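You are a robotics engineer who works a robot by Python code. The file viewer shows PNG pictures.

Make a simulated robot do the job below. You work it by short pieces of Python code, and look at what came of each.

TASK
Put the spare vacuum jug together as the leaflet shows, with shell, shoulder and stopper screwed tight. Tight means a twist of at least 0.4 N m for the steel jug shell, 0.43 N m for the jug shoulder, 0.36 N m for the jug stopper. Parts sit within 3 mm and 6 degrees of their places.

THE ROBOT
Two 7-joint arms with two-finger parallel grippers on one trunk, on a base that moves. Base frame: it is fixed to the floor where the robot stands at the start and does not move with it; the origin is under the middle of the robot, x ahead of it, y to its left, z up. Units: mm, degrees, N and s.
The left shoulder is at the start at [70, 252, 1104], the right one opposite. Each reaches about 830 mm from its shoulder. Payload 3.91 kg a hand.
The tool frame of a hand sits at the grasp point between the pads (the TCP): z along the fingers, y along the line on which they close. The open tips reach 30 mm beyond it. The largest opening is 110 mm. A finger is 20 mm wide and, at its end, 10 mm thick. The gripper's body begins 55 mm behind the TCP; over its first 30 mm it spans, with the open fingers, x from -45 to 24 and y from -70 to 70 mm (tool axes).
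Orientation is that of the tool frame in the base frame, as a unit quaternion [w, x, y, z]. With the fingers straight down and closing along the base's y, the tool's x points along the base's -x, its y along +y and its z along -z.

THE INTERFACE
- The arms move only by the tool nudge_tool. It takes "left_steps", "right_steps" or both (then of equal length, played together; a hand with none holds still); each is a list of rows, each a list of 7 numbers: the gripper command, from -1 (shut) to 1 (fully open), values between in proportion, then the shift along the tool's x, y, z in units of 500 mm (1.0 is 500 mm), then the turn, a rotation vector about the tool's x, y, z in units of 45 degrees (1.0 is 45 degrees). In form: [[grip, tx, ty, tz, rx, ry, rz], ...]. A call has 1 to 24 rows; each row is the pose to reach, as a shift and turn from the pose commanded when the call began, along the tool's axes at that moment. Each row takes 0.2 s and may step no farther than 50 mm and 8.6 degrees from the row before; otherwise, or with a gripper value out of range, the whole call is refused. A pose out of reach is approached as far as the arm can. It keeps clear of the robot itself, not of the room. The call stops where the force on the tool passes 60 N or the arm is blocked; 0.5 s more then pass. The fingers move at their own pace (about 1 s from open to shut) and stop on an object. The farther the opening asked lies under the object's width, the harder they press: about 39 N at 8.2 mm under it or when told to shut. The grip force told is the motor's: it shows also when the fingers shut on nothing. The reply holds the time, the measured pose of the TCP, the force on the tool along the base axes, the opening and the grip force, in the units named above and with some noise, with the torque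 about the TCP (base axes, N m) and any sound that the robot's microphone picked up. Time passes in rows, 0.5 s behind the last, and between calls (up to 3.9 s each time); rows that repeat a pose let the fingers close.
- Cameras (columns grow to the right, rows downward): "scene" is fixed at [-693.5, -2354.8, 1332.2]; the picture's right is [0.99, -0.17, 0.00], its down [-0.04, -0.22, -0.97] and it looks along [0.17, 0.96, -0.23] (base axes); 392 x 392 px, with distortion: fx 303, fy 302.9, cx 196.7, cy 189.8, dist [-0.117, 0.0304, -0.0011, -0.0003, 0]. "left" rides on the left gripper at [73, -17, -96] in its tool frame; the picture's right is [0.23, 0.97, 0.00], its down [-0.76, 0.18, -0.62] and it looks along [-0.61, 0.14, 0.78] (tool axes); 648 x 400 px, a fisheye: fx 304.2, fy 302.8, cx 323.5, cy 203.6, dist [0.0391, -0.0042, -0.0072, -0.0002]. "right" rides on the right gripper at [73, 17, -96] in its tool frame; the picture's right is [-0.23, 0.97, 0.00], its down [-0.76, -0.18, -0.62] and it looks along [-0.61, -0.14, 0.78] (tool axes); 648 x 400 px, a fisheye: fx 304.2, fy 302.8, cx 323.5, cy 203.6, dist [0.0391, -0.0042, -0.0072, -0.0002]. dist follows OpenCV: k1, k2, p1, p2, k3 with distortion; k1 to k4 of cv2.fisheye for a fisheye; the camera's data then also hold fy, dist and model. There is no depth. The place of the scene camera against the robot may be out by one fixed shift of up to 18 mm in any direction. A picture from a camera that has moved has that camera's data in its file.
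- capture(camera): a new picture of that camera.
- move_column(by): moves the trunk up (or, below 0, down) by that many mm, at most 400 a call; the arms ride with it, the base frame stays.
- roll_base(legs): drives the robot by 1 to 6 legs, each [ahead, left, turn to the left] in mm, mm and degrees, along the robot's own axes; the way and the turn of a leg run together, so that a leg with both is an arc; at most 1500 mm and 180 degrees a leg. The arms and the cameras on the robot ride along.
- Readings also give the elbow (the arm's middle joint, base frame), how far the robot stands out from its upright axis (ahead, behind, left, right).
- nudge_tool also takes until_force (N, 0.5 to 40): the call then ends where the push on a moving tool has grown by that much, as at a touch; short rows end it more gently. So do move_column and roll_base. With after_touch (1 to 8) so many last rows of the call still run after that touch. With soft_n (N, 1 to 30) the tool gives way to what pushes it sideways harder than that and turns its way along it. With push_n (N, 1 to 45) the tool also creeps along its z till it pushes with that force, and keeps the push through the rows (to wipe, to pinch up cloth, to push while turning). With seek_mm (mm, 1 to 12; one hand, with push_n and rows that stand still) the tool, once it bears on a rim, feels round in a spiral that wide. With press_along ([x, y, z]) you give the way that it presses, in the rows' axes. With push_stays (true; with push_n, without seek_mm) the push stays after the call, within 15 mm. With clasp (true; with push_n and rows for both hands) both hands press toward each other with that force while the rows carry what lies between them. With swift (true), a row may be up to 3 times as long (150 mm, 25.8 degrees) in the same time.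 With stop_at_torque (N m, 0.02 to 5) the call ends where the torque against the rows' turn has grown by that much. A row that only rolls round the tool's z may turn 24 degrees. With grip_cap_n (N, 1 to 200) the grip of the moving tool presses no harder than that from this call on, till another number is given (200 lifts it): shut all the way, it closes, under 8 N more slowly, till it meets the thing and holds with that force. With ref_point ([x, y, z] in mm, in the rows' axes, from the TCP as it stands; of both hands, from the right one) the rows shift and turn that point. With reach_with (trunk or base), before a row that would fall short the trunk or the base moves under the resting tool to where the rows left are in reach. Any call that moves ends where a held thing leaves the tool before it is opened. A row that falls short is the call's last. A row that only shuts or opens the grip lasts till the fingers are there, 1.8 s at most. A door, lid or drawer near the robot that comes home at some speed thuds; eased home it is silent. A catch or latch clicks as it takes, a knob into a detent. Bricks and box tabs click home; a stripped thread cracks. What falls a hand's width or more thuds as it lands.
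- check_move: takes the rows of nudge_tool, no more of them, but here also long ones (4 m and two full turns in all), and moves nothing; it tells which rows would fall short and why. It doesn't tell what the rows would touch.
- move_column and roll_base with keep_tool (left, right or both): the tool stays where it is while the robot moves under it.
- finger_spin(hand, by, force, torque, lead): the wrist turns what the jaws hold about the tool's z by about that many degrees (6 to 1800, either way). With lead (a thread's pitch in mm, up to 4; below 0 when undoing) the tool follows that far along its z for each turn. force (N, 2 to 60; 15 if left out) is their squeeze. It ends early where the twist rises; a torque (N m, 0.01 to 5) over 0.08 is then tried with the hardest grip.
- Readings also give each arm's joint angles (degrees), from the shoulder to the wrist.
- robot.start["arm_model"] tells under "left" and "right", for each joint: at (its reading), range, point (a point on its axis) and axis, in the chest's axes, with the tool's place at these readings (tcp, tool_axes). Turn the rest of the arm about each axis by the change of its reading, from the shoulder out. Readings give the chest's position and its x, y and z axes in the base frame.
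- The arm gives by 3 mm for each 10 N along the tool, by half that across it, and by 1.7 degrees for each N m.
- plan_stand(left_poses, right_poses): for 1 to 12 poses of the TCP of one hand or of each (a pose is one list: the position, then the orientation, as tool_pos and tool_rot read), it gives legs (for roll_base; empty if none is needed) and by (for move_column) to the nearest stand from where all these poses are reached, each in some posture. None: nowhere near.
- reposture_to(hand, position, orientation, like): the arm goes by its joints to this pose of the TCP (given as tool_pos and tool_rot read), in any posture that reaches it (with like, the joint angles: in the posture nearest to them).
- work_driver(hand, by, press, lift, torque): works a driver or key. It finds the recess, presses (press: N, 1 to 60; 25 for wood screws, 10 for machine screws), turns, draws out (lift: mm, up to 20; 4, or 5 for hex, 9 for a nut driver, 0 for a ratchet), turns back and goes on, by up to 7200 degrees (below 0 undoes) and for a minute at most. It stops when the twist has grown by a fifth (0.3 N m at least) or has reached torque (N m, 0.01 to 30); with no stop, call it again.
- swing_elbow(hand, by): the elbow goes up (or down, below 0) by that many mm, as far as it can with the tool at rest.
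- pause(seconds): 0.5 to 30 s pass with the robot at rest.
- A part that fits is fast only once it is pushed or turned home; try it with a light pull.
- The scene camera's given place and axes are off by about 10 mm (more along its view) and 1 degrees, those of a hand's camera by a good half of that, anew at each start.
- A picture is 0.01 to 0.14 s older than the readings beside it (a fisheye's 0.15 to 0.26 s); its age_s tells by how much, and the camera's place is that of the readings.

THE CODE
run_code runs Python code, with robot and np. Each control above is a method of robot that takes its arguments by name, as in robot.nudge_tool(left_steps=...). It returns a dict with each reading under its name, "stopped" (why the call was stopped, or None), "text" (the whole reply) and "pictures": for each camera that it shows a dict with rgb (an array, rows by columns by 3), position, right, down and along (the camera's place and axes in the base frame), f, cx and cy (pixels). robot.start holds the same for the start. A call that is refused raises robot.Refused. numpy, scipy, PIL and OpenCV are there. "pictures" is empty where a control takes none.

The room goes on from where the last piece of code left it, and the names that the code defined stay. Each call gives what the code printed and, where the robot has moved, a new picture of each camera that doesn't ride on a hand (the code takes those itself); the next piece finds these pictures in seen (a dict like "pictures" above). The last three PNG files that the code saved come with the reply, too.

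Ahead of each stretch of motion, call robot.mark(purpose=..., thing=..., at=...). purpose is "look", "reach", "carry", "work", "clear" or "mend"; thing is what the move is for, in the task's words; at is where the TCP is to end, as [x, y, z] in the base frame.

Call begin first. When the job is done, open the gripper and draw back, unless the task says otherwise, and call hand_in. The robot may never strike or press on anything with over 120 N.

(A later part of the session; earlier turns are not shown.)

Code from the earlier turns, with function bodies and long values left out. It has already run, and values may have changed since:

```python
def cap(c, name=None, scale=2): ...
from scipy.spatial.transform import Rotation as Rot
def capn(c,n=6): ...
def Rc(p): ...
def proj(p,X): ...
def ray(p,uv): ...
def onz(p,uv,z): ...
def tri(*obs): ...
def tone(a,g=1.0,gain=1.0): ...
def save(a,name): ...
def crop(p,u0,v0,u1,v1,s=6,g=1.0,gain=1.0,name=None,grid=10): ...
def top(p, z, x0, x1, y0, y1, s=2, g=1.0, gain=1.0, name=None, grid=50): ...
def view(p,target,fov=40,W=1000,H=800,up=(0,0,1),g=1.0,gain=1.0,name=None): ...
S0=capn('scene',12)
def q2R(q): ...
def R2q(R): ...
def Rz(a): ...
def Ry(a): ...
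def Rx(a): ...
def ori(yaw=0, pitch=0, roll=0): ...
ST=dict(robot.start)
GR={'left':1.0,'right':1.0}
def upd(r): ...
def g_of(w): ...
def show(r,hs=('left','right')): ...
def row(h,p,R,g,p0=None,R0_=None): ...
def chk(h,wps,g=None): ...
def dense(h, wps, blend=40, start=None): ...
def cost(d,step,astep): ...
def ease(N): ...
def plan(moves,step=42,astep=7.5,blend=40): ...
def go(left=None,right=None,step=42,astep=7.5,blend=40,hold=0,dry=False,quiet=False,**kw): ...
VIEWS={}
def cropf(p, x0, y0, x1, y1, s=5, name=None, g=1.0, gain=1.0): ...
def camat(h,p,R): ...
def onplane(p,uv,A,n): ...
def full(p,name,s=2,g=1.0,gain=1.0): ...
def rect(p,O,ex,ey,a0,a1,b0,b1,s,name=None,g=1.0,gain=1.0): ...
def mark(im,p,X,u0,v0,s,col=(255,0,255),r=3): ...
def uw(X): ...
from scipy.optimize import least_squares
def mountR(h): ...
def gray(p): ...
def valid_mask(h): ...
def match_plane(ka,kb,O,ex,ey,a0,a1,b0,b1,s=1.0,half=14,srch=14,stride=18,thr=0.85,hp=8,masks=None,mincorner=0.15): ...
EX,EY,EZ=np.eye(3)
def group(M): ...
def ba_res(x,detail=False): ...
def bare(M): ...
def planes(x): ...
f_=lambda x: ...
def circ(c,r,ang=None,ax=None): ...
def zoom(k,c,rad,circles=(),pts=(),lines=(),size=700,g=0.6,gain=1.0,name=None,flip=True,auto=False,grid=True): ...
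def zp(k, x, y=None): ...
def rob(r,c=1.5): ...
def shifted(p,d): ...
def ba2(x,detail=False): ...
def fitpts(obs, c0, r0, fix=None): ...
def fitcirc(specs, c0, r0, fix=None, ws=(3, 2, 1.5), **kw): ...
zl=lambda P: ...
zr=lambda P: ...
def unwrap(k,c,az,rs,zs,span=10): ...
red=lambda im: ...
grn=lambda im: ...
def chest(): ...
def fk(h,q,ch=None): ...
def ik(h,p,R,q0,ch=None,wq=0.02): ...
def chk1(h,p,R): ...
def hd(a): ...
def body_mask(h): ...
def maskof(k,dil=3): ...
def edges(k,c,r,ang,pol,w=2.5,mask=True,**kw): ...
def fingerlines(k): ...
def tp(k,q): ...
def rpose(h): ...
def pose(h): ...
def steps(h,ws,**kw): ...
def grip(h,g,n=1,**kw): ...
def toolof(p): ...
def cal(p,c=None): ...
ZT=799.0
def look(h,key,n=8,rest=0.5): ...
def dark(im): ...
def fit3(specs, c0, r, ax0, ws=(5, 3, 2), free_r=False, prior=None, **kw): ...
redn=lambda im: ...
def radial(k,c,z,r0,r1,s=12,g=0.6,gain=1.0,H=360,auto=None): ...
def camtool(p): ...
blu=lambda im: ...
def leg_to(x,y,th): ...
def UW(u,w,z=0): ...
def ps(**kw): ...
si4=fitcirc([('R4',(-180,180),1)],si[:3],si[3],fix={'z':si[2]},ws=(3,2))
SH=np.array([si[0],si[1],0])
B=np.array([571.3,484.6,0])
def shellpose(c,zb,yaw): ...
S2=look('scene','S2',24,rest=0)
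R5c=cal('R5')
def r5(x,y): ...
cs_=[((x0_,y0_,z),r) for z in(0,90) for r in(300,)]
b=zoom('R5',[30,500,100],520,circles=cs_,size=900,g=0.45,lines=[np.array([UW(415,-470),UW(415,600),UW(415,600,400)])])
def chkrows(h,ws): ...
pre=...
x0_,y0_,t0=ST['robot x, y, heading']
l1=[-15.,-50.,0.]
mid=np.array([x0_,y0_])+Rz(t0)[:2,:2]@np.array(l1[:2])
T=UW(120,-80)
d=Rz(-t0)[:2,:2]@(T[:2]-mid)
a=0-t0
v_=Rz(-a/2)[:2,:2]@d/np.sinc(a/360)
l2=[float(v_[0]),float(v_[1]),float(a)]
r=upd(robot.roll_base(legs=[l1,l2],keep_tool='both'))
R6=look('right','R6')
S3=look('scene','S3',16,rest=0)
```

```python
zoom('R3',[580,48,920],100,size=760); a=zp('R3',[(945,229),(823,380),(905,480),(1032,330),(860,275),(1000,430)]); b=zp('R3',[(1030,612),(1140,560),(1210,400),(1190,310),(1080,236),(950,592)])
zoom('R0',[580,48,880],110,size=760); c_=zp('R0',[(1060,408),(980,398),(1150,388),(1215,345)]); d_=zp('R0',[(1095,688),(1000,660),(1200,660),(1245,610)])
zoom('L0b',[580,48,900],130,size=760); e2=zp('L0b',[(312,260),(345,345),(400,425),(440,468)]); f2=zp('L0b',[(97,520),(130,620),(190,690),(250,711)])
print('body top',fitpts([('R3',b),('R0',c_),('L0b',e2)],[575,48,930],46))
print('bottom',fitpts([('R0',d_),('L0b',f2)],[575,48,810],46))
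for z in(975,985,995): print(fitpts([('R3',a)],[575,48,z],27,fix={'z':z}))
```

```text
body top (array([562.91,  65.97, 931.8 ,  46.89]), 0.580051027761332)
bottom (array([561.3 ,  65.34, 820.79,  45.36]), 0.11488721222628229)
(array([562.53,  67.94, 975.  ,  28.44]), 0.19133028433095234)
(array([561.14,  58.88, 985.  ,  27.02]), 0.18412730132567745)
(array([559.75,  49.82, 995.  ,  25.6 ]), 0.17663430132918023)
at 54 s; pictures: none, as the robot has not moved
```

```python
LI=np.array([562.5,66,0]); pr=LI+EZ*(977+30+18)
p0,R=pose('right'); pl0,_=pose('left')
rw=[(p0+EZ*42+np.array([-12,8,0]),ori(80),g_of(40)),(pr+EZ*14-EY*50,ori(35),g_of(72)),(pr,ori(20),g_of(76))]
lw=[(pl0+EZ*70+np.array([5,-60,0]),ori(-5,8),g_of(26)),([490,370,1020],ori(35),g_of(28))]
go(left=lw,right=rw,dry=True)
robot.mark(purpose='reach',thing='glass liner',at=pr.tolist())
go(left=lw,right=rw)
R7=look('right','R7'); L12=look('left','L12',rest=0)
full(R7,'a.png',g=0.9); full(L12,'b.png',g=0.7)
```

```text
11 rows: every row is in reach
t 56.9 stopped: None
  left [490.7, 371.4, 1019.0] z [-0.002, -0.001, -1.0] yaw 35.0 F [-0.5, 0.3, 0.1] T [-0.02, 0.0, -0.02] open 27.1 gf 0.0 
     q [29.9, 106.7, 9.6, 128.4, 109.6, -87.6, 74.0] elb [235.5, 545.0, 1211.6]
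  right [562.1, 65.2, 1025.6] z [-0.002, -0.002, -1.0] yaw 19.9 F [-0.1, -0.1, 0.0] T [-0.01, 0.0, -0.01] open 75.8 gf 0.1 
     q [130.3, -1.4, -84.2, 87.4, 101.2, -96.0, 70.4] elb [535.3, -236.4, 1177.1]
  >> left joints allow a turn about the tool's z of: [250.0, -120.0]
  >> right joints allow a turn about the tool's z of: [120.0, -240.0]
  >> stops so far: 2
at 57 s; pictures: scene, a.png, b.png
```

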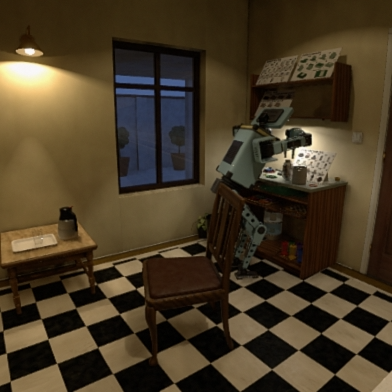

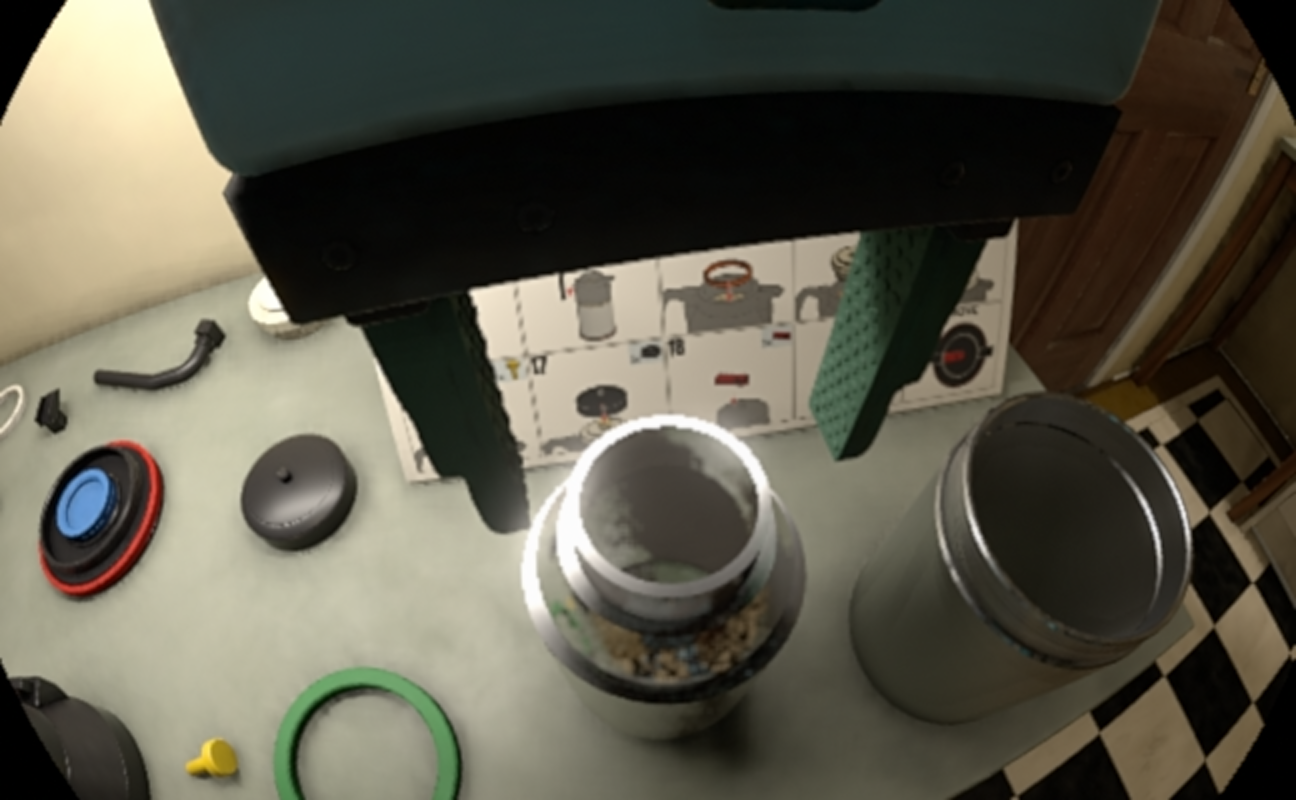

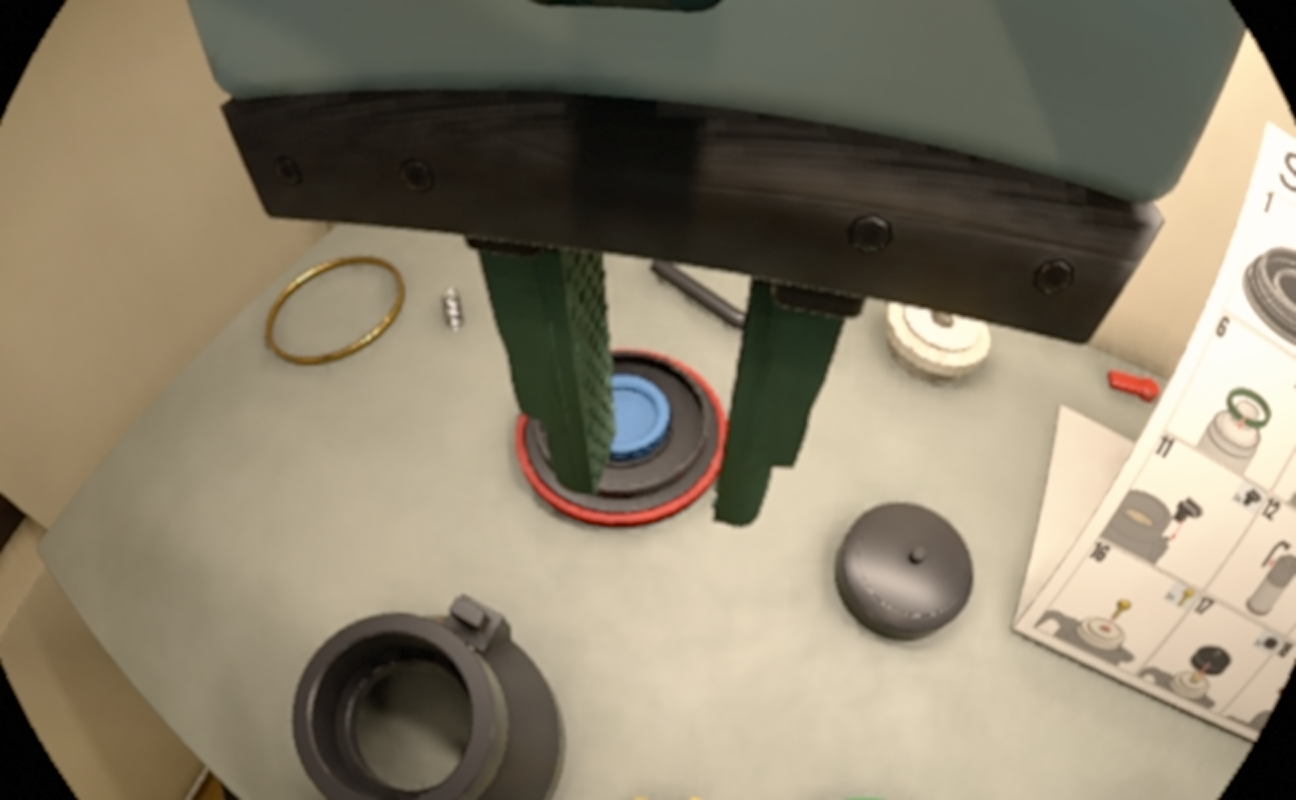

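```python
lt=fitcirc([('R7',(-180,180),-2),('R3',(-180,180),-2)],[562.3,66,977],26.5,ws=(4,3,2),sig=0.9)
lo=fitcirc([('R7',(-70,70),-1),('R3',(-70,70),-1)],lt[:3],28,ws=(3,2))
l7=fitcirc([('R7',(-180,180),-2)],lt[:3],lt[3],fix={'z':lt[2]},ws=(3,2),sig=0.9)
c=l7[:2]
cs=[((*c,lt[2]),28),((*c,lt[2]-15),28),((*c,lt[2]-22),33),((*c,932),46.7),((*c,938),42),((*c,821),45.4)]
save(np.hstack([zoom('R7',[*c,955],62,size=800,g=0.9,circles=cs),zoom('R3',[*c,945],75,size=800,g=0.9,circles=cs)]),'a.png')
```

```text
circle [561.8   66.87 976.46  25.24] res 0.21 n [100, 120]
circle [562.25  67.27 976.27  28.09] res 0.16 n [47, 47]
circle [561.82  67.2  976.46  24.94] res 0.06 n [120]
at 57 s; pictures: a.png
```

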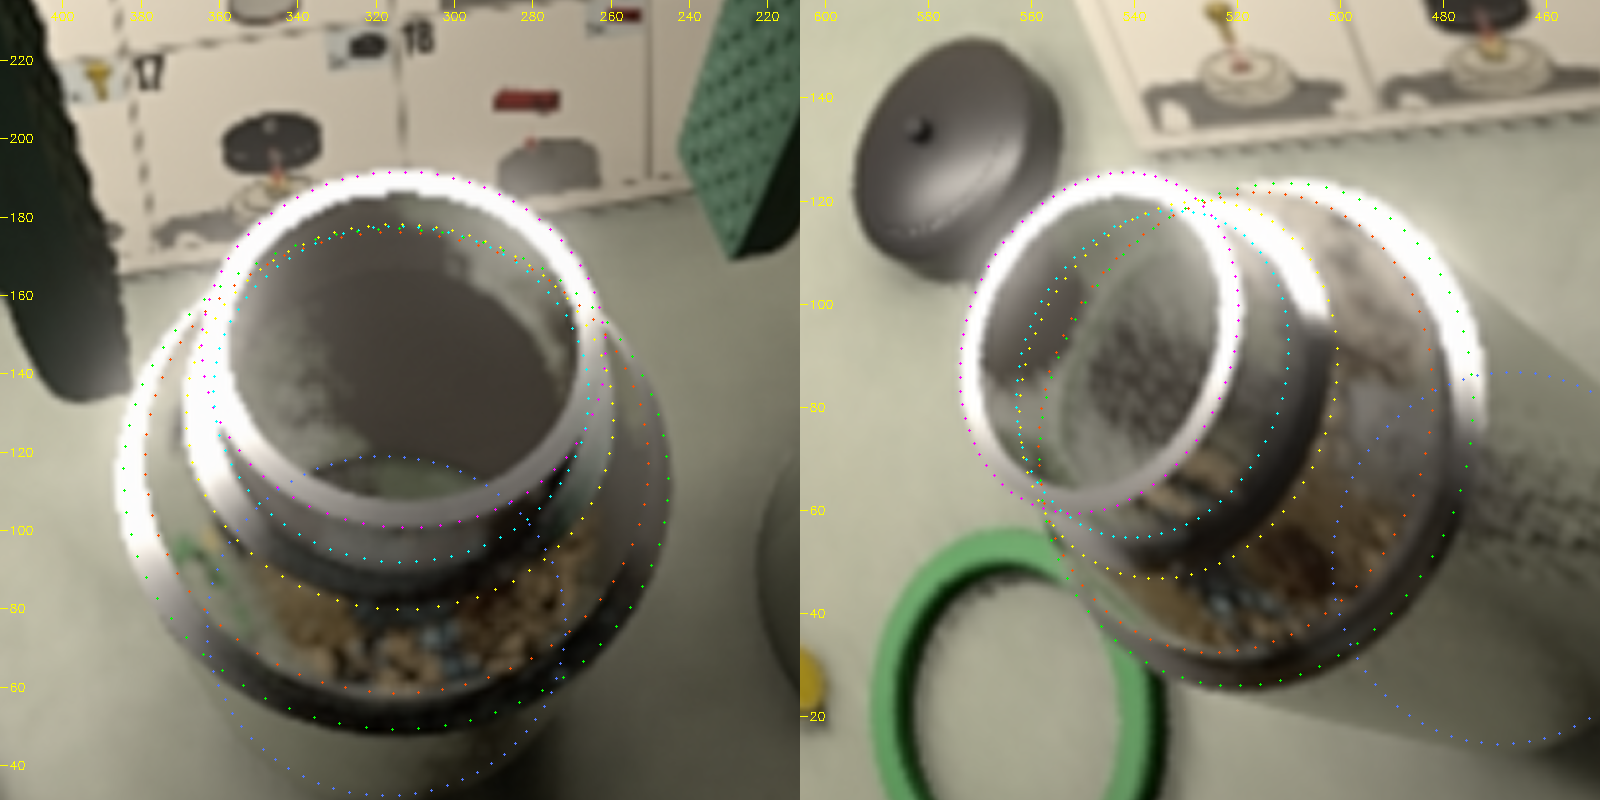

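```python
pg=np.array([561.9,67.2,991.0])
hold_=np.array([615,-275,1165.])
w=[([562,67,1185],ori(20)),([595,-100,1180],ori(20)),(hold_,ori(20))]
go(right=[(pg,ori(20))]+w,dry=True)
robot.mark(purpose='reach',thing='glass liner',at=pg.tolist())
go(right=[(pg,ori(20),g_of(66))],step=20)
grip('right',-1,n=2,grip_cap_n=22)
```

```text
15 rows: every row is in reach
t 58.2 stopped: None
  right [563.9, 68.9, 990.5] z [-0.001, 0.006, -1.0] yaw 19.9 F [-0.4, 0.4, -0.6] T [0.0, 0.04, 0.02] open 65.9 gf 0.0 
     q [126.9, -1.4, -86.5, 88.8, 97.8, -93.1, 71.0] elb [537.5, -240.8, 1160.0]
  >> right joints allow a turn about the tool's z of: [100.0, -240.0]
  >> stops so far: 2
t 59.4 stopped: None
  right [562.8, 67.7, 990.2] z [0.001, 0.006, -1.0] yaw 19.9 F [-0.2, -0.1, -0.5] T [-0.04, -0.02, -0.02] open 55.7 gf 19.4 
     q [126.9, -1.3, -86.4, 89.0, 97.8, -93.1, 71.0] elb [536.9, -240.0, 1159.5]
  >> right joints allow a turn about the tool's z of: [100.0, -240.0]
  >> stops so far: 2
at 59 s; pictures: scene
```

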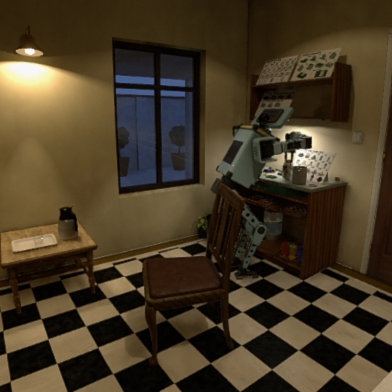

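```python
robot.mark(purpose='carry',thing='glass liner',at=hold_.tolist())
go(right=[([562.8,67.5,1185],ori(20)),([595,-100,1180],ori(20)),(hold_,ori(20))],step=34,blend=25)
SH=np.array([588.3,-95.2,0]); yawS=55
pl=SH+53.5*hd(yawS+90)+EZ*(944+30+22)
lw=[(pl+EZ*22+EY*70,ori(50)),(pl,ori(yawS),g_of(24))]
go(left=lw,dry=True)
robot.mark(purpose='reach',thing='steel jug shell',at=pl.tolist())
go(left=lw)
L13=look('left','L13'); R8=look('right','R8',rest=0)
si=fitcirc([('L13',(-180,180),1)],[588.3,-95.2,944],52.7,fix={'z':944},ws=(8,5,3,2))
full(L13,'a.png',g=0.7); full(R8,'b.png',g=0.8)
```

```text
t 63.6 stopped: None
  right [614.3, -273.3, 1164.5] z [0.005, -0.003, -1.0] yaw 20.0 F [-0.2, -0.3, -3.5] T [-0.01, -0.01, 0.03] open 55.7 gf 19.4 
     q [146.7, 45.2, -84.9, 95.9, 112.9, -111.8, 36.3] elb [435.5, -491.7, 1229.8]
  >> right joints allow a turn about the tool's z of: [140.0, -210.0]
  >> stops so far: 2
12 rows: left hand would fall short: row 8, 9, 10, 11, 12 (row 8: joint 2 at its end (1 is at the shoulder); short by 22.0 mm and 1.0 degrees; another posture of the arm reaches the last pose; with reach_with the robot looks for a place from which the rows are in reach)
t 66.0 stopped: None
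  left [537.4, 78.8, 1021.3] z [0.003, -0.003, -1.0] yaw 47.6 F [-0.7, -0.8, -0.4] T [-0.02, 0.02, 0.01] open 27.1 gf 0.0 
     q [-40.3, 146.7, 87.1, 119.6, 108.8, -88.7, 133.1] elb [484.3, 385.9, 1208.6]
  >> left hand out of reach, approached as far as the arm can: row 8 (row 8: joint 2 at its end (1 is at the shoulder); short by 23.0 mm and 0.0 degrees)
  >> left joints allow a turn about the tool's z of: [300.0, -40.0]
  >> stops so far: 2
circle [583.21 -99.67 944.    60.79] res 0.42 n [29]
at 66 s; pictures: scene, a.png, b.png
```

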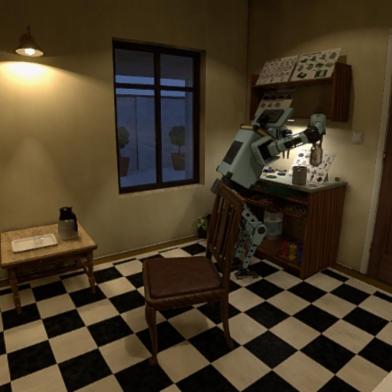

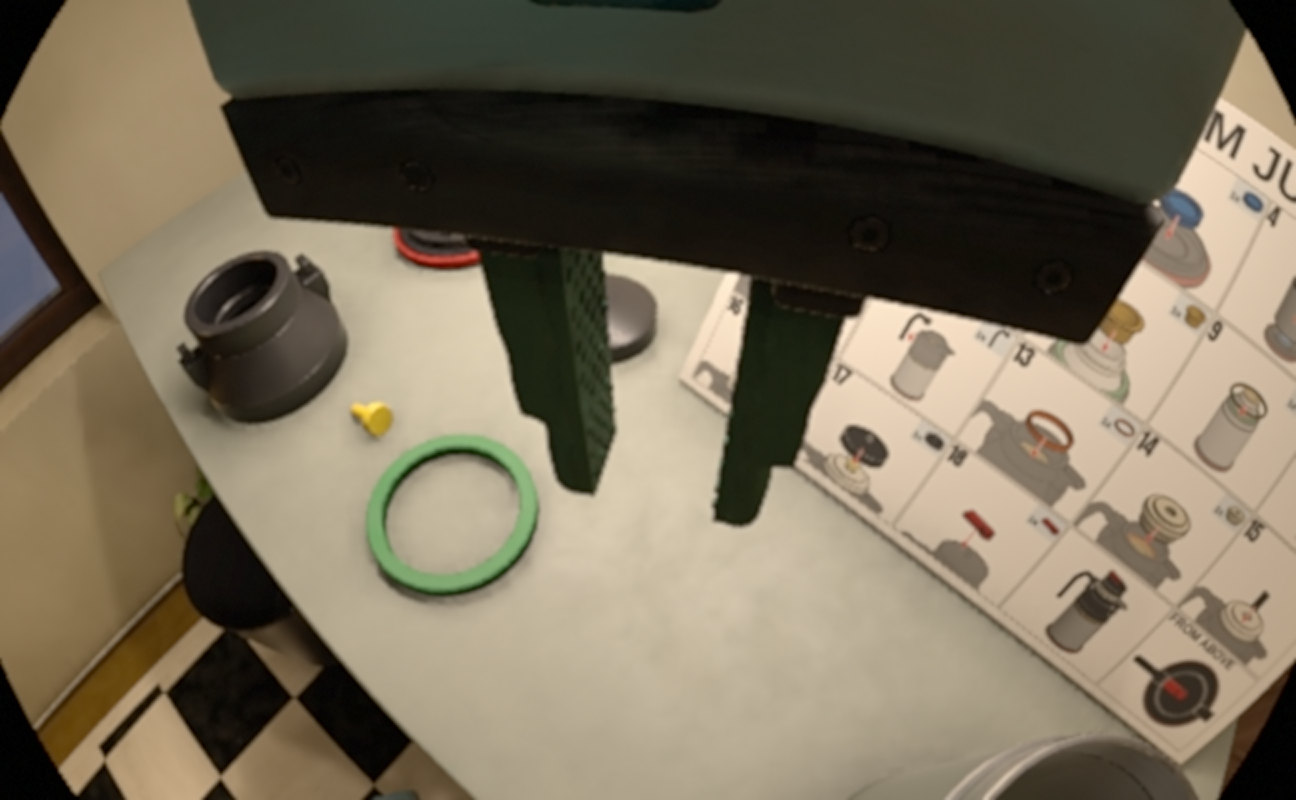

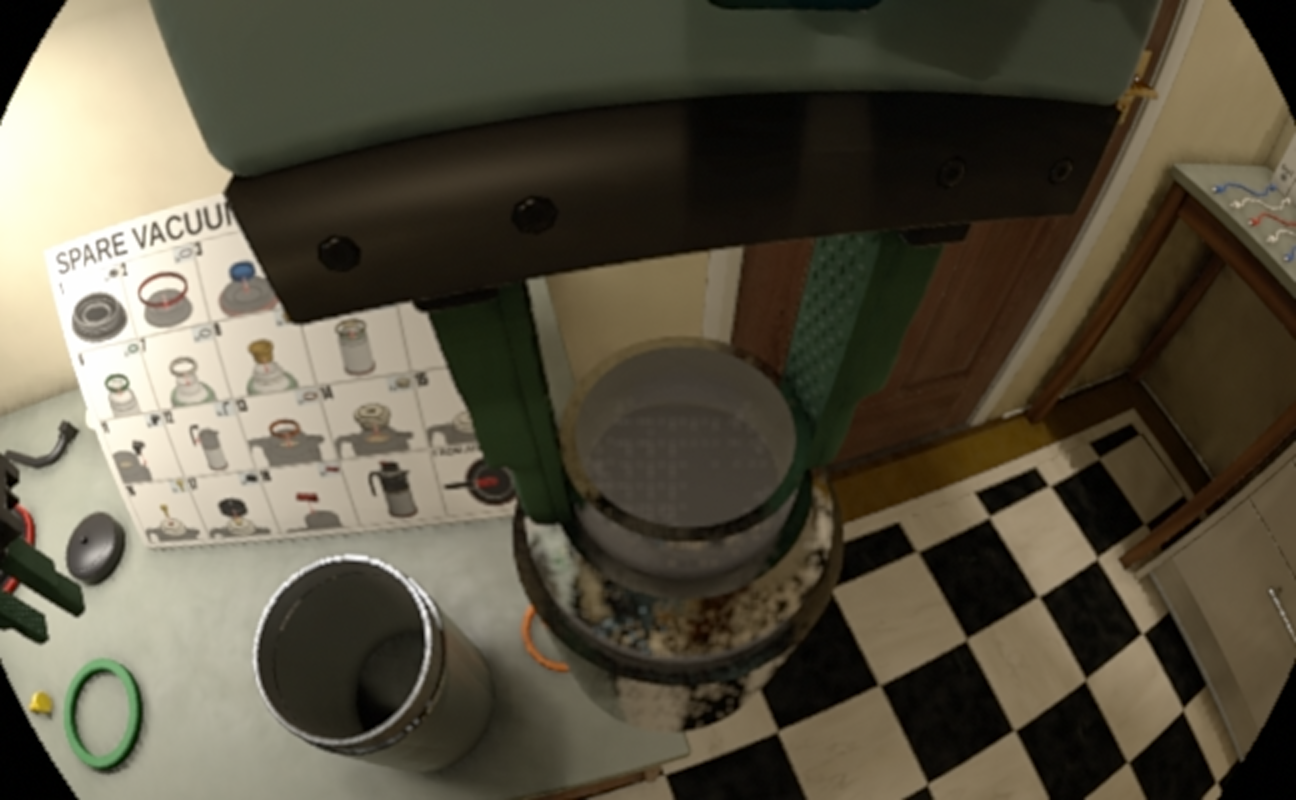

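```python
_go=go
def go(left=None,right=None,dry=False,force=False,**kw):
    if dry: return _go(left=left,right=right,dry=True,**{k:v_ for k,v_ in kw.items() if k in('step','astep','blend')})
    moves={h:w for h,w in (('left',left),('right',right)) if w}
    out,N=plan(moves,kw.get('step',42),kw.get('astep',7.5),kw.get('blend',40))
    k=int(np.ceil(N/24)); idx=list(range(N-1,-1,-k))[::-1]
    r=robot.check_move(**{h+'_steps':[row(h,*out[h][i]) for i in idx] for h in out})
    if 'every row is in reach' not in r['text'] and not force: raise RuntimeError(r['text'])
    return _go(left=left,right=right,**kw)
q=np.array(ST['left_joint angles']); print(fk('left',q)[2])
for via in ([480,400,960],[470,450,950],[450,480,940],[480,500,900],[500,450,900],[430,420,960],[450,560,900],[520,350,900]):
    for yv in (30,):
        print(via,chkrows('left',[(np.array(via,float),ori(yv)),(pl+EZ*22+EY*70,ori(50)),(pl,ori(yawS))])[:150])
```

```text
[[ 207.99  154.58 1105.54]
 [ 207.66  224.58 1105.54]
 [ 285.54  279.73 1134.77]
 [ 483.37  383.51 1207.35]
 [ 519.56  287.7  1215.09]
 [ 536.4    79.4  1210.83]
 [ 536.66   79.23 1155.8 ]]
[480, 400, 960] left hand would fall short: row 2, 3 (row 2: joint 2 at its end (1 is at the shoulder); short by 73.0 mm and 3.0 degrees; another posture of the arm r
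[470, 450, 950] left hand would fall short: row 2, 3 (row 2: joint 2 at its end (1 is at the shoulder); short by 71.0 mm and 3.0 degrees; another posture of the arm r
[450, 480, 940] left hand would fall short: row 2, 3 (row 2: joint 2 at its end (1 is at the shoulder); short by 72.0 mm and 3.0 degrees; another posture of the arm r
[480, 500, 900] left hand would fall short: row 2, 3 (row 2: joint 2 at its end (1 is at the shoulder); short by 73.0 mm and 3.0 degrees; another posture of the arm r
[500, 450, 900] left hand would fall short: row 2, 3 (row 2: joint 2 at its end (1 is at the shoulder); short by 72.0 mm and 3.0 degrees; another posture of the arm r
[430, 420, 960] left hand would fall short: row 2, 3 (row 2: joint 2 at its end (1 is at the shoulder); short by 72.0 mm and 3.0 degrees; another posture of the arm r
[450, 560, 900] left hand would fall short: row 2, 3 (row 2: joint 2 at its end (1 is at the shoulder); short by 75.0 mm and 3.0 degrees; another posture of the arm r
[520, 350, 900] left hand would fall short: row 2, 3 (row 2: joint 2 at its end (1 is at the shoulder); short by 77.0 mm and 4.0 degrees; another posture of the arm r
at 66 s; pictures: scene
```

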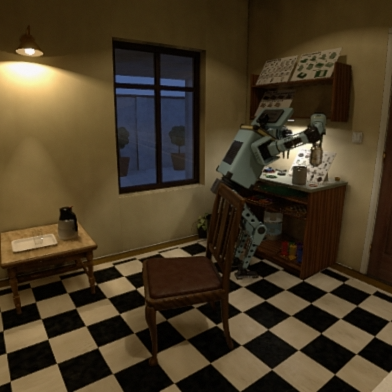

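```python
q0=np.array(ST['left_joint angles'])
qa,err=ik('left',pl+EZ*20,ori(yawS),np.array([135,20,-85,100,100,-95,140.])); print(qa,err)
for s_ in np.linspace(0,1,11):
    p,R,pts,_=fk('left',q0+(qa-q0)*s_); print(round(s_,1),p,R[:,2],'elbow',pts[3])
# self-motion at a via pose
for via in ([490,400,1000],[480,420,970]):
    q=q0.copy()
    for s_ in np.linspace(0,1,8)[1:]:
        q,err=ik('left',pose('left')[0]*(1-s_)+np.array(via)*s_,ori(40),q)
    print(via,q,err,fk('left',q)[2][3])
    for dz in range(8):
        zt=fk('left',q)[2][3][2]-25; qq=q.copy()
        def f(x):
            pp,RR,pts,_=fk('left',x); return np.r_[pp-via,3*Rot.from_matrix(RR@ori(40).T).as_rotvec(degrees=True),pts[3][2]-zt,0.02*(x-qq)]
        s=least_squares(f,q); q=s.x; print('   ',q,fk('left',q)[2][3])
```

```text
[132.12   8.04 -86.02 100.69 103.59 -93.22 148.2 ] 0.0016484552349285521
0.0 [ 537.1    78.64 1020.84] [ 0. -0. -1.] elbow [ 483.37  383.51 1207.35]
0.1 [ 582.39  202.29 1053.89] [ 0.1   0.1  -0.99] elbow [ 408.19  450.4  1248.5 ]
0.2 [ 582.86  317.74 1077.19] [ 0.14  0.09 -0.99] elbow [ 325.76  504.75 1244.12]
0.3 [ 561.91  397.69 1066.52] [ 0.16 -0.04 -0.99] elbow [ 261.12  541.62 1196.54]
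0.4 [ 551.26  423.1  1026.16] [ 0.17 -0.24 -0.95] elbow [ 234.82  557.22 1121.7 ]
0.5 [566.49 388.4  983.03] [ 0.16 -0.46 -0.87] elbow [ 255.67  549.62 1044.78]
0.6 [596.83 303.08 964.63] [ 0.07 -0.62 -0.78] elbow [317.25 519.1  991.99]
0.7 [616.07 188.95 977.92] [-0.07 -0.66 -0.74] elbow [399.88 468.21 981.71]
0.8 [ 605.79   73.91 1005.31] [-0.19 -0.56 -0.8 ] elbow [ 477.45  401.41 1018.44]
0.9 [ 572.5   -16.09 1021.13] [-0.18 -0.33 -0.93] elbow [ 526.26  324.35 1092.01]
1.0 [ 544.48  -64.51 1016.  ] [-0. -0. -1.] elbow [ 532.45  243.05 1181.77]
[490, 400, 1000] [ -40.19   90.12   86.08  126.38  100.07 -103.27   77.41] 0.0018900483351071986 [ 235.5   557.44 1114.41]
    [  47.97   85.23    0.74  126.41   98.12 -108.26   78.21] [ 243.24  556.43 1089.41]
    [  49.46   80.31    2.17  126.38   96.13 -113.54   78.94] [ 253.18  553.04 1064.41]
    [  50.73   75.22    3.93  126.38   94.06 -118.96   79.48] [ 264.3   547.17 1039.41]
    [  52.23   69.88    5.68  126.38   91.81 -124.69   79.83] [ 277.2   538.44 1014.41]
    [  53.92   64.17    7.52  126.38   89.23 -130.84   79.9 ] [292.25 526.25 989.41]
    [  55.87   57.88    9.58  126.38   86.07 -137.63   79.51] [310.06 509.61 964.42]
    [  58.23   50.66   12.02  126.38   81.67 -145.45   78.16] [331.87 486.53 939.42]
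    [  61.43   41.5    15.29  126.38   73.57 -155.3    73.8 ] [360.91 451.8  914.43]
[480, 420, 970] [ -42.78   85.42   83.66  127.09   95.9  -100.05   72.84] 0.002119422189408346 [ 210.14  558.7  1103.42]
    [   0.2    83.18   43.6   127.1    93.91 -105.     73.27] [ 215.86  557.52 1078.46]
    [  18.68   79.26   28.11  127.1    91.86 -110.11   73.55] [ 223.27  554.27 1053.47]
    [  27.99   74.78   21.91  127.09   89.7  -115.38   73.63] [ 232.23  548.78 1028.47]
    [  33.97   69.95   19.22  127.09   87.32 -120.9    73.47] [ 242.97  540.78 1003.47]
    [  38.54   64.75   18.21  127.09   84.6  -126.75   72.97] [255.81 529.83 978.47]
    [  42.5    59.08   18.2   127.09   81.29 -133.09   71.95] [271.3  515.22 953.47]
    [  46.33   52.69   18.97  127.09   76.83 -140.16   69.96] [290.37 495.6  928.48]
    [  50.52   45.03   20.58  127.09   69.71 -148.5    65.67] [315.15 468.01 903.48]
at 66 s; pictures: none, as the robot has not moved
```

```python
robot.mark(purpose='mend',thing='steel jug shell',at=[490,400,1000])
go(left=[([490,400,1000],ori(40))])
print(chkrows('left',[(pl+EZ*22+EY*70,ori(50)),(pl,ori(yawS))])[:200])
```

```text
t 68.8 stopped: None
  left [487.2, 401.9, 996.1] z [0.004, -0.005, -1.0] yaw 40.0 F [1.5, -0.5, 0.0] T [0.05, -0.02, 0.04] open 23.9 gf 0.0 
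     q [-35.7, 89.3, 81.3, 126.9, 99.9, -102.9, 77.1] elb [234.2, 560.2, 1112.0]
  >> left joints allow a turn about the tool's z of: [250.0, -90.0]
  >> stops so far: 2
left hand would fall short: row 1, 2 (row 1: joint 2 at its end (1 is at the shoulder); short by 77.0 mm and 2.0 degrees; another posture of the arm reaches the last pose; with reach_with the robot lo
at 69 s; pictures: scene
```

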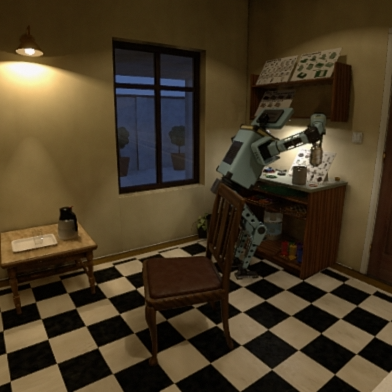

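```python
q0=np.array(ST['left_joint angles']); tgt=np.array([505,340,1015.])
qa,err=ik('left',tgt,ori(42),np.array([110,75,-62,124,100,-100,85.])); print(qa,err)
dev=[fk('left',q0+(qa-q0)*s_)[0] for s_ in np.linspace(0,1,7)]; print(np.array(dev))
assert min(d[2] for d in dev)>960
robot.mark(purpose='mend',thing='steel jug shell',at=tgt.tolist())
r=upd(robot.reposture_to(hand='left',position=tgt.tolist(),orientation=R2q(ori(42)),like=[float(x) for x in qa])); show(r,('left',))
lw=[(pl+EZ*22+EY*70,ori(50)),(pl,ori(yawS),g_of(24))]
robot.mark(purpose='reach',thing='steel jug shell',at=pl.tolist())
go(left=lw)
L13=look('left','L13')
si=fitcirc([('L13',(-180,180),1)],[588.3,-95.2,944],52.7,fix={'z':944},ws=(8,5,3,2))
full(L13,'a.png',g=0.7)
```

```text
[ 111.83   78.77  -61.7   128.57  102.23 -107.16   93.01] 0.0019255467719080945
[[ 487.76  402.77  997.32]
 [ 482.87  403.88  996.04]
 [ 482.3   397.14  993.12]
 [ 486.31  383.4   991.78]
 [ 493.15  365.96  994.58]
 [ 500.15  349.73 1002.46]
 [ 505.    340.   1015.  ]]
t 74.9 stopped: None
  left [505.4, 338.6, 1015.6] z [-0.004, 0.0, -1.0] yaw 42.1 F [0.0, 0.4, 0.9] T [0.0, -0.02, 0.03] open 23.9 gf 0.0 
     q [-2.9, 103.5, 45.4, 128.3, 107.0, -92.9, 89.1] elb [277.4, 541.8, 1179.9]
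  >> stops so far: 2
Traceback (most recent call last):
  File "code62", line 10, in <module>
    go(left=lw)
    ~~^^^^^^^^^
  File "code59", line 9, in go
    if 'every row is in reach' not in r['text'] and not force: raise RuntimeError(r['text'])
                                                               ^^^^^^^^^^^^^^^^^^^^^^^^^^^^^
RuntimeError: left hand would fall short: row 8, 9, 10, 11, 12 (row 8: joint 2 at its end (1 is at the shoulder); short by 28.0 mm and 1.0 degrees; another posture of the arm reaches the last pose; with reach_with the robot looks for a place from which the rows are in reach)
at 75 s; pictures: scene
```

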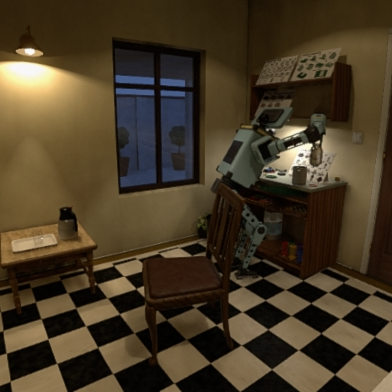

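```python
q0=np.array(ST['left_joint angles'])
for tgt in ([544,-30,1060.],[540,30,1060.],[530,60,1070.]):
  for seed in ([135,15,-85,100,100,-95,140.],[150,25,-110,100,110,-85,140.]):
    qa,err=ik('left',np.array(tgt),ori(50),np.array(seed)); print(tgt,qa,round(err,2),fk('left',qa)[2][3])
    for s_ in (0.2,0.4,0.5,0.6,0.7,0.8,0.9):
        p,R,pts,_=fk('left',q0+(qa-q0)*s_); print('   ',s_,p,R[:,2],'elbow',pts[3])
print(chkrows('left',[(np.array([540,30,1060.]),ori(50))]))
```

```text
[544, -30, 1060.0] [134.97  13.23 -82.48 103.04 107.74 -97.06 141.67] 0.0 [ 524.27  274.54 1203.24]
    0.2 [507.1  369.76 992.46] [ 0.05 -0.29 -0.96] elbow [ 232.83  558.47 1090.52]
    0.4 [543.39 306.06 972.72] [ 0.03 -0.56 -0.83] elbow [ 284.94  532.27 1000.51]
    0.5 [565.14 246.67 980.4 ] [-0.04 -0.63 -0.77] elbow [338.75 504.82 980.07]
    0.6 [578.66 177.94 999.67] [-0.12 -0.64 -0.76] elbow [399.65 469.06 984.08]
    0.7 [ 579.17  108.32 1023.8 ] [-0.19 -0.57 -0.8 ] elbow [ 457.12  426.43 1013.45]
    0.8 [ 568.08   46.2  1044.4 ] [-0.21 -0.43 -0.88] elbow [ 501.37  378.59 1064.74]
    0.9 [ 552.91   -1.42 1056.02] [-0.15 -0.24 -0.96] elbow [ 525.04  327.37 1131.02]
[544, -30, 1060.0] [149.57  13.14 -98.3  103.04 118.88 -83.02 135.64] 0.0 [ 494.46  273.86 1273.04]
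    0.2 [510.55 357.62 994.93] [ 0.06 -0.34 -0.94] elbow [ 234.21  558.34 1090.22]
    0.4 [550.51 276.85 988.07] [ 0.03 -0.65 -0.76] elbow [ 296.69  530.98 1006.04]
    0.5 [ 568.64  210.24 1003.91] [-0.06 -0.71 -0.7 ] elbow [355.36 502.73 994.36]
    0.6 [ 574.23  137.41 1027.97] [-0.16 -0.7  -0.69] elbow [ 417.77  466.29 1010.8 ]
    0.7 [ 565.54   68.5  1050.31] [-0.24 -0.61 -0.75] elbow [ 471.49  423.3  1054.48]
    0.8 [ 549.31   13.15 1062.19] [-0.25 -0.46 -0.85] elbow [ 505.96  375.64 1119.41]
    0.9 [ 538.18  -21.08 1062.31] [-0.16 -0.24 -0.96] elbow [ 514.34  325.23 1195.98]
[540, 30, 1060.0] [134.83  23.57 -81.94 111.37 108.86 -97.75 139.85] 0.0 [ 510.8   333.09 1199.  ]
    0.2 [501.63 365.96 996.95] [ 0.04 -0.25 -0.97] elbow [ 233.73  558.84 1102.53]
    0.4 [528.38 311.24 980.65] [ 0.02 -0.5  -0.87] elbow [ 275.96  540.88 1021.15]
    0.5 [545.93 260.94 986.43] [-0.03 -0.56 -0.82] elbow [ 322.99  520.12 1000.68]
    0.6 [ 557.98  203.03 1001.73] [-0.09 -0.58 -0.81] elbow [ 378.04  492.32 1001.39]
    0.7 [ 560.65  144.55 1021.65] [-0.15 -0.52 -0.84] elbow [ 432.19  458.47 1024.95]
    0.8 [ 554.65   92.5  1039.93] [-0.16 -0.4  -0.9 ] elbow [ 476.72  419.77 1069.46]
    0.9 [ 545.25   52.9  1052.45] [-0.12 -0.22 -0.97] elbow [ 504.45  377.53 1129.87]
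[540, 30, 1060.0] [150.89  23.36 -99.65 111.37 118.51 -83.27 133.52] 0.0 [ 479.15  331.89 1271.84]
    0.2 [505.17 354.66 998.31] [ 0.05 -0.3  -0.95] elbow [ 234.58  558.76 1102.09]
    0.4 [535.96 282.85 992.29] [ 0.03 -0.58 -0.81] elbow [ 286.77  539.61 1025.82]
    0.5 [ 550.81  224.96 1004.99] [-0.04 -0.65 -0.76] elbow [ 338.77  517.99 1013.72]
    0.6 [ 556.28  162.51 1024.55] [-0.12 -0.65 -0.75] elbow [ 395.69  489.42 1026.69]
    0.7 [ 551.03  104.32 1043.23] [-0.18 -0.57 -0.8 ] elbow [ 446.55  455.09 1064.87]
    0.8 [ 540.28   58.8  1054.45] [-0.19 -0.43 -0.88] elbow [ 481.49  416.44 1123.93]
    0.9 [ 533.69   32.68 1057.51] [-0.13 -0.23 -0.96] elbow [ 493.47  374.91 1196.13]
[530, 60, 1070.0] [135.84  28.8  -80.66 115.49 111.02 -98.92 139.3 ] 0.0 [ 498.3   361.54 1201.8 ]
    0.2 [ 498.55  363.68 1001.26] [ 0.04 -0.23 -0.97] elbow [ 234.16  558.86 1108.81]
    0.4 [520.12 313.43 989.  ] [ 0.02 -0.47 -0.88] elbow [ 271.87  544.67 1032.48]
    0.5 [535.09 267.81 995.19] [-0.02 -0.53 -0.85] elbow [ 315.58  527.04 1012.77]
    0.6 [ 545.61  215.53 1009.88] [-0.08 -0.54 -0.83] elbow [ 367.44  503.04 1012.83]
    0.7 [ 548.21  162.88 1028.92] [-0.13 -0.49 -0.86] elbow [ 419.18  473.45 1034.56]
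    0.8 [ 543.3   116.07 1046.98] [-0.14 -0.38 -0.91] elbow [ 462.53  439.26 1076.56]
    0.9 [ 535.17   80.48 1060.49] [-0.1  -0.21 -0.97] elbow [ 490.49  401.58 1134.48]
[530, 60, 1070.0] [152.76  28.78 -99.46 115.49 119.72 -84.55 132.51] 0.0 [ 464.09  361.26 1274.47]
    0.2 [ 502.03  353.17 1002.16] [ 0.05 -0.28 -0.96] elbow [ 234.7   558.82 1108.58]
    0.4 [527.64 286.5  998.77] [ 0.03 -0.55 -0.84] elbow [ 281.81  543.61 1037.22]
    0.5 [ 540.39  233.48 1011.11] [-0.03 -0.61 -0.79] elbow [ 330.25  525.25 1025.66]
    0.6 [ 545.13  176.72 1029.63] [-0.1  -0.61 -0.78] elbow [ 383.83  500.59 1037.75]
    0.7 [ 540.66  124.24 1047.67] [-0.16 -0.54 -0.82] elbow [ 432.19  470.65 1073.95]
    0.8 [ 531.42   83.63 1059.58] [-0.17 -0.41 -0.9 ] elbow [ 465.82  436.62 1130.52]
    0.9 [ 525.47   60.97 1064.87] [-0.11 -0.22 -0.97] elbow [ 477.67  399.76 1200.37]
left hand would fall short: row 1 (row 1: joint 2 at its end (1 is at the shoulder); short by 51.0 mm and 1.0 degrees; another posture of the arm reaches the last pose; with reach_with the robot looks for a place from which the rows are in reach)
at 75 s; pictures: scene
```

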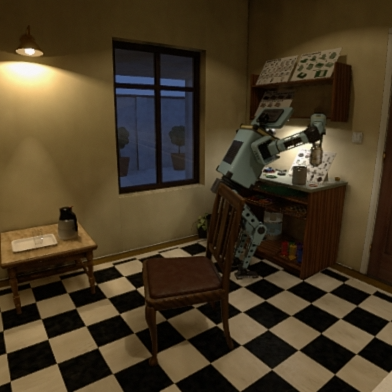

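```python
tgt=np.array([544,-30,1060.])
robot.mark(purpose='mend',thing='steel jug shell',at=tgt.tolist())
r=upd(robot.reposture_to(hand='left',position=tgt.tolist(),orientation=R2q(ori(50)),like=[143,13,-91,103,114,-89,138])); show(r,('left',))
robot.mark(purpose='reach',thing='steel jug shell',at=pl.tolist())
go(left=[(pl,ori(yawS),g_of(24))],step=30)
L13=look('left','L13')
si=fitcirc([('L13',(-180,180),1)],[588.3,-95.2,944],52.7,fix={'z':944},ws=(8,5,3,2))
full(L13,'a.png',g=0.7)
```

```text
t 81.0 stopped: None
  left [544.7, -30.6, 1059.7] z [-0.003, 0.001, -1.0] yaw 49.9 F [0.4, 0.2, 0.5] T [-0.02, -0.03, 0.02] open 23.9 gf 0.1 
     q [140.8, 13.6, -89.5, 103.0, 112.2, -90.8, 139.5] elb [514.6, 274.4, 1235.7]
  >> stops so far: 2
t 82.3 stopped: None
  left [544.8, -63.3, 995.7] z [-0.002, -0.001, -1.0] yaw 55.0 F [-0.6, 0.3, -0.3] T [0.0, -0.01, 0.01] open 23.9 gf 0.0 
     q [135.5, 8.0, -94.1, 101.8, 105.9, -85.0, 147.3] elb [528.9, 244.8, 1205.3]
  >> left joints allow a turn about the tool's z of: [320.0, -40.0]
  >> stops so far: 2
circle [587.09 -92.79 944.    53.  ] res 0.2 n [101]
at 83 s; pictures: scene, a.png
```

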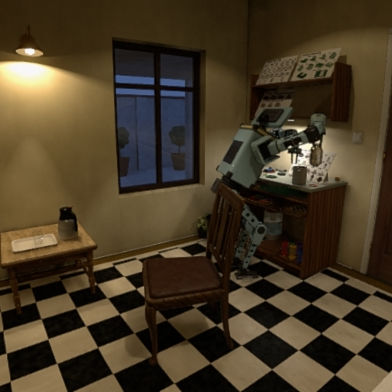

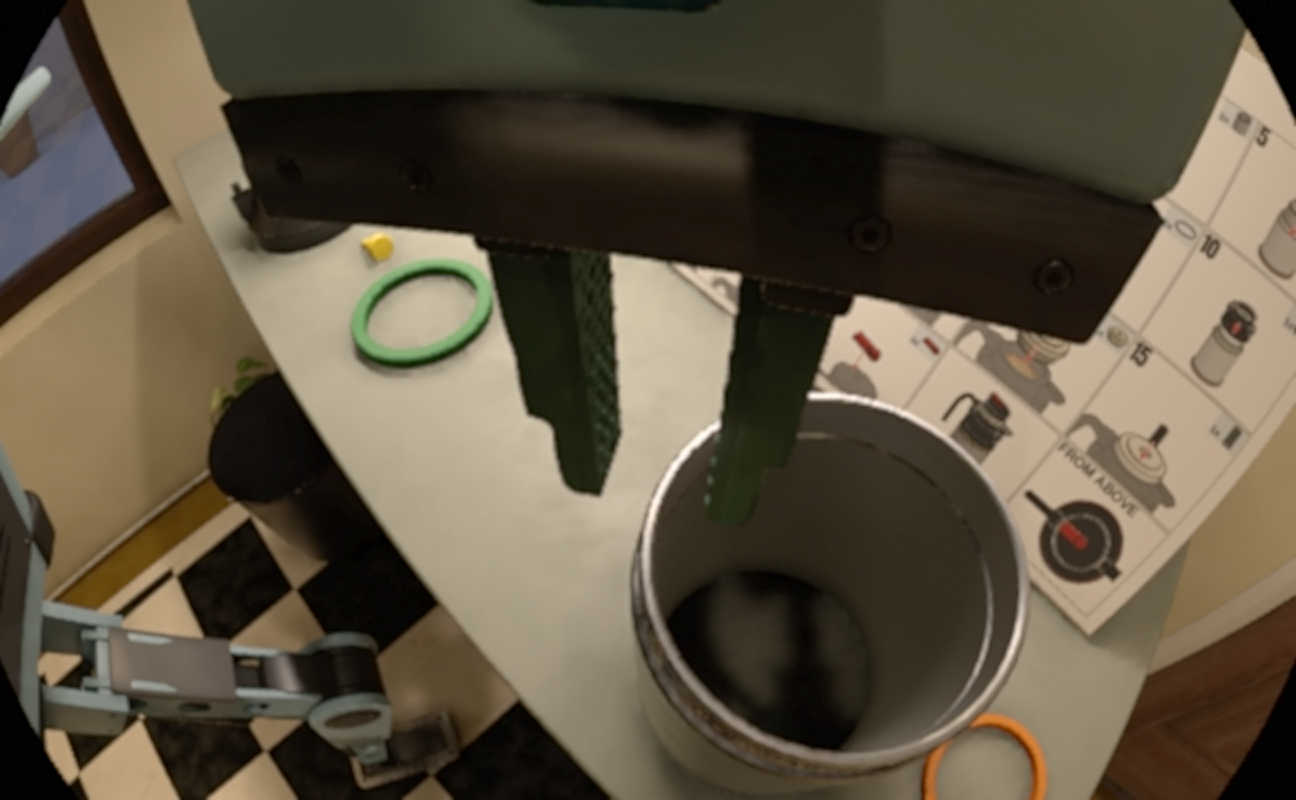

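```python
SH=np.array([587.0,-92.9,0])
def shellpose(c,zb,yaw): return np.array([c[0],c[1],zb+146+13.5])+53.6*hd(yaw+90),ori(yaw)
J=UW(550,-312); print(J)
for yB in (150,135):
    ws=[shellpose(SH,ZT,55),shellpose(SH,ZT+65,55),shellpose((560,100),ZT+70,80),shellpose((550,300),ZT+70,115),shellpose(B,ZT+45,yB),shellpose(B,815,yB)]+[shellpose(B,815,y) for y in range(yB-30,yB-331,-30)]
    ye=yB-330
    ws+=[shellpose(B,860,ye+10),shellpose((550,300),ZT+70,ye+50),shellpose((560,100),ZT+70,ye+90),shellpose(J,ZT+40,ye+120),shellpose(J,ZT+12,ye+120)]
    print(len(ws),chkrows('left',ws[:17])[:300])
# the same in two halves is limited to two turns in all
ws=[shellpose(SH,ZT+65,55),shellpose((550,300),ZT+70,60),shellpose(B,815,60)]+[shellpose(B,815,y) for y in range(30,-181,-30)]+[shellpose(B,860,-175),shellpose((550,300),ZT+70,-150),shellpose((560,100),ZT+70,-120),shellpose(J,ZT+12,-100)]
print(chkrows('left',ws)[:300])
```

```text
[626.38 -86.58   0.  ]
22 left hand would fall short: row 5, 6, 16, 17 (row 5: joint 1, 7 at its end (1 is at the shoulder); short by 166.0 mm and 35.0 degrees; another posture of the arm reaches the last pose; with reach_with the robot looks for a place from which the rows are in reach)
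22 left hand would fall short: row 15, 16, 17 (row 15: joint 1, 3, 7 at its end (1 is at the shoulder); short by 7.0 mm and 73.0 degrees; another posture of the arm reaches the last pose; with reach_with the robot looks for a place from which the rows are in reach)
left hand would fall short: row 10, 11, 12, 13, 14 (row 10: joint 1, 7 at its end (1 is at the shoulder); short by 6.0 mm and 60.0 degrees; another posture of the arm reaches the last pose; with reach_with the robot looks for a place from which the rows are in reach)
at 83 s; pictures: scene
```

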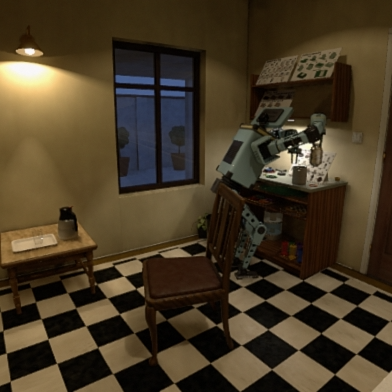

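```python
def unwrap_rows(rows):
    prev=np.zeros(3); out=[]
    for r_ in rows:
        v_=np.array(r_[4:7])*45; a=np.linalg.norm(v_)
        if a>1e-6:
            c=[v_/a*(a+360*k) for k in(-2,-1,0,1)]; v_=min(c,key=lambda x:np.linalg.norm(x-prev))
        prev=v_; out.append(list(r_[:4])+[float(x) for x in v_/45])
    return out
def chkrows(h,ws):
    r=robot.check_move(**{h+'_steps':unwrap_rows([row(h,w[0],w[1],GR[h]) for w in ws])}); return r['text'].replace('\n',' | ')
def go(left=None,right=None,step=42,astep=7.5,blend=40,hold=0,dry=False,quiet=False,force=False,**kw):
    moves={h:w for h,w in (('left',left),('right',right)) if w}
    out,N=plan(moves,step,astep,blend)
    for h in out: out[h]+= [out[h][-1]]*hold
    N+=hold
    k=int(np.ceil(N/24)); idx=list(range(N-1,-1,-k))[::-1]
    r=robot.check_move(**{h+'_steps':unwrap_rows([row(h,*out[h][i]) for i in idx]) for h in out})
    if dry: print(N,'rows:',r['text']); return r
    if 'every row is in reach' not in r['text'] and not force: raise RuntimeError(r['text'])
    nc=int(np.ceil(N/23)); per=int(np.ceil(N/nc))
    for c in range(nc):
        a={h+'_steps':unwrap_rows([row(h,*w) for w in out[h][c*per:(c+1)*per]]) for h in out}
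        r=upd(robot.nudge_tool(**a,**kw))
        for h in out: GR[h]=float(out[h][min((c+1)*per,N)-1][2])
        if r.get('stopped'): break
    if not quiet: show(r,tuple(out))
    return r
for yB in (145,135):
  for turn in (330,300):
    ws=[shellpose(SH,ZT+65,55),shellpose((560,100),ZT+70,75),shellpose((550,300),ZT+70,105),shellpose(B,ZT+45,yB),shellpose(B,815,yB)]+[shellpose(B,815,y) for y in range(yB-30,yB-turn-1,-30)]
    ye=yB-turn
    ws+=[shellpose(B,860,ye+5),shellpose((550,300),ZT+70,ye+20),shellpose((560,100),ZT+70,ye+30),shellpose(J,ZT+40,ye+40),shellpose(J,ZT+12,ye+40)]
    print(yB,turn,len(ws),chkrows('left',ws)[:300])
```

```text
145 330 21 left hand would fall short: row 5 (row 5: joint 1, 7 at its end (1 is at the shoulder); short by 29.0 mm and 0.0 degrees; another posture of the arm reaches the last pose; with reach_with the robot looks for a place from which the rows are in reach)
145 300 20 left hand would fall short: row 5 (row 5: joint 1, 7 at its end (1 is at the shoulder); short by 29.0 mm and 0.0 degrees; another posture of the arm reaches the last pose; with reach_with the robot looks for a place from which the rows are in reach)
135 330 21 every row is in reach
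135 300 20 every row is in reach
at 83 s; pictures: scene
```

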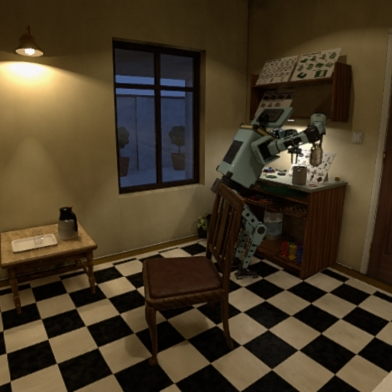

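```python
pg,R=shellpose(SH,ZT,55)
robot.mark(purpose='reach',thing='steel jug shell',at=pg.tolist())
go(left=[(pg,R,g_of(16))],step=18)
L14=look('left','L14',rest=0)
grip('left',-1,n=2)
L15=look('left','L15',rest=0); t,R=toolof(L15)
si=fitcirc([('L15',(-180,180),1)],[*SH[:2],945],52.7,fix={'r':52.7},ws=(6,4,2)); print(R.T@(si[:3]-t))
full(L15,'a.png',g=0.6)
```

```text
t 83.7 stopped: None
  left [541.7, -62.8, 958.6] z [0.007, -0.005, -1.0] yaw 55.0 F [-0.1, -0.7, -0.4] T [-0.01, -0.06, -0.03] open 15.9 gf 0.1 
     q [133.9, 8.1, -97.9, 104.1, 102.5, -80.8, 148.8] elb [531.4, 243.2, 1189.1]
  >> left joints allow a turn about the tool's z of: [320.0, -40.0]
  >> stops so far: 2
t 84.5 stopped: None
  left [541.6, -62.8, 958.7] z [0.008, -0.003, -1.0] yaw 55.0 F [1.1, -1.1, 0.1] T [0.01, -0.03, 0.01] open 3.5 gf 38.9 
     q [133.9, 8.0, -97.9, 104.2, 102.5, -80.8, 148.9] elb [531.4, 243.2, 1189.1]
  >> left joints allow a turn about the tool's z of: [320.0, -40.0]
  >> stops so far: 2
circle [585.21 -92.73 946.04  52.7 ] res 0.34 n [84]
[ -0.43 -52.78  13.09]
at 85 s; pictures: scene, a.png
```

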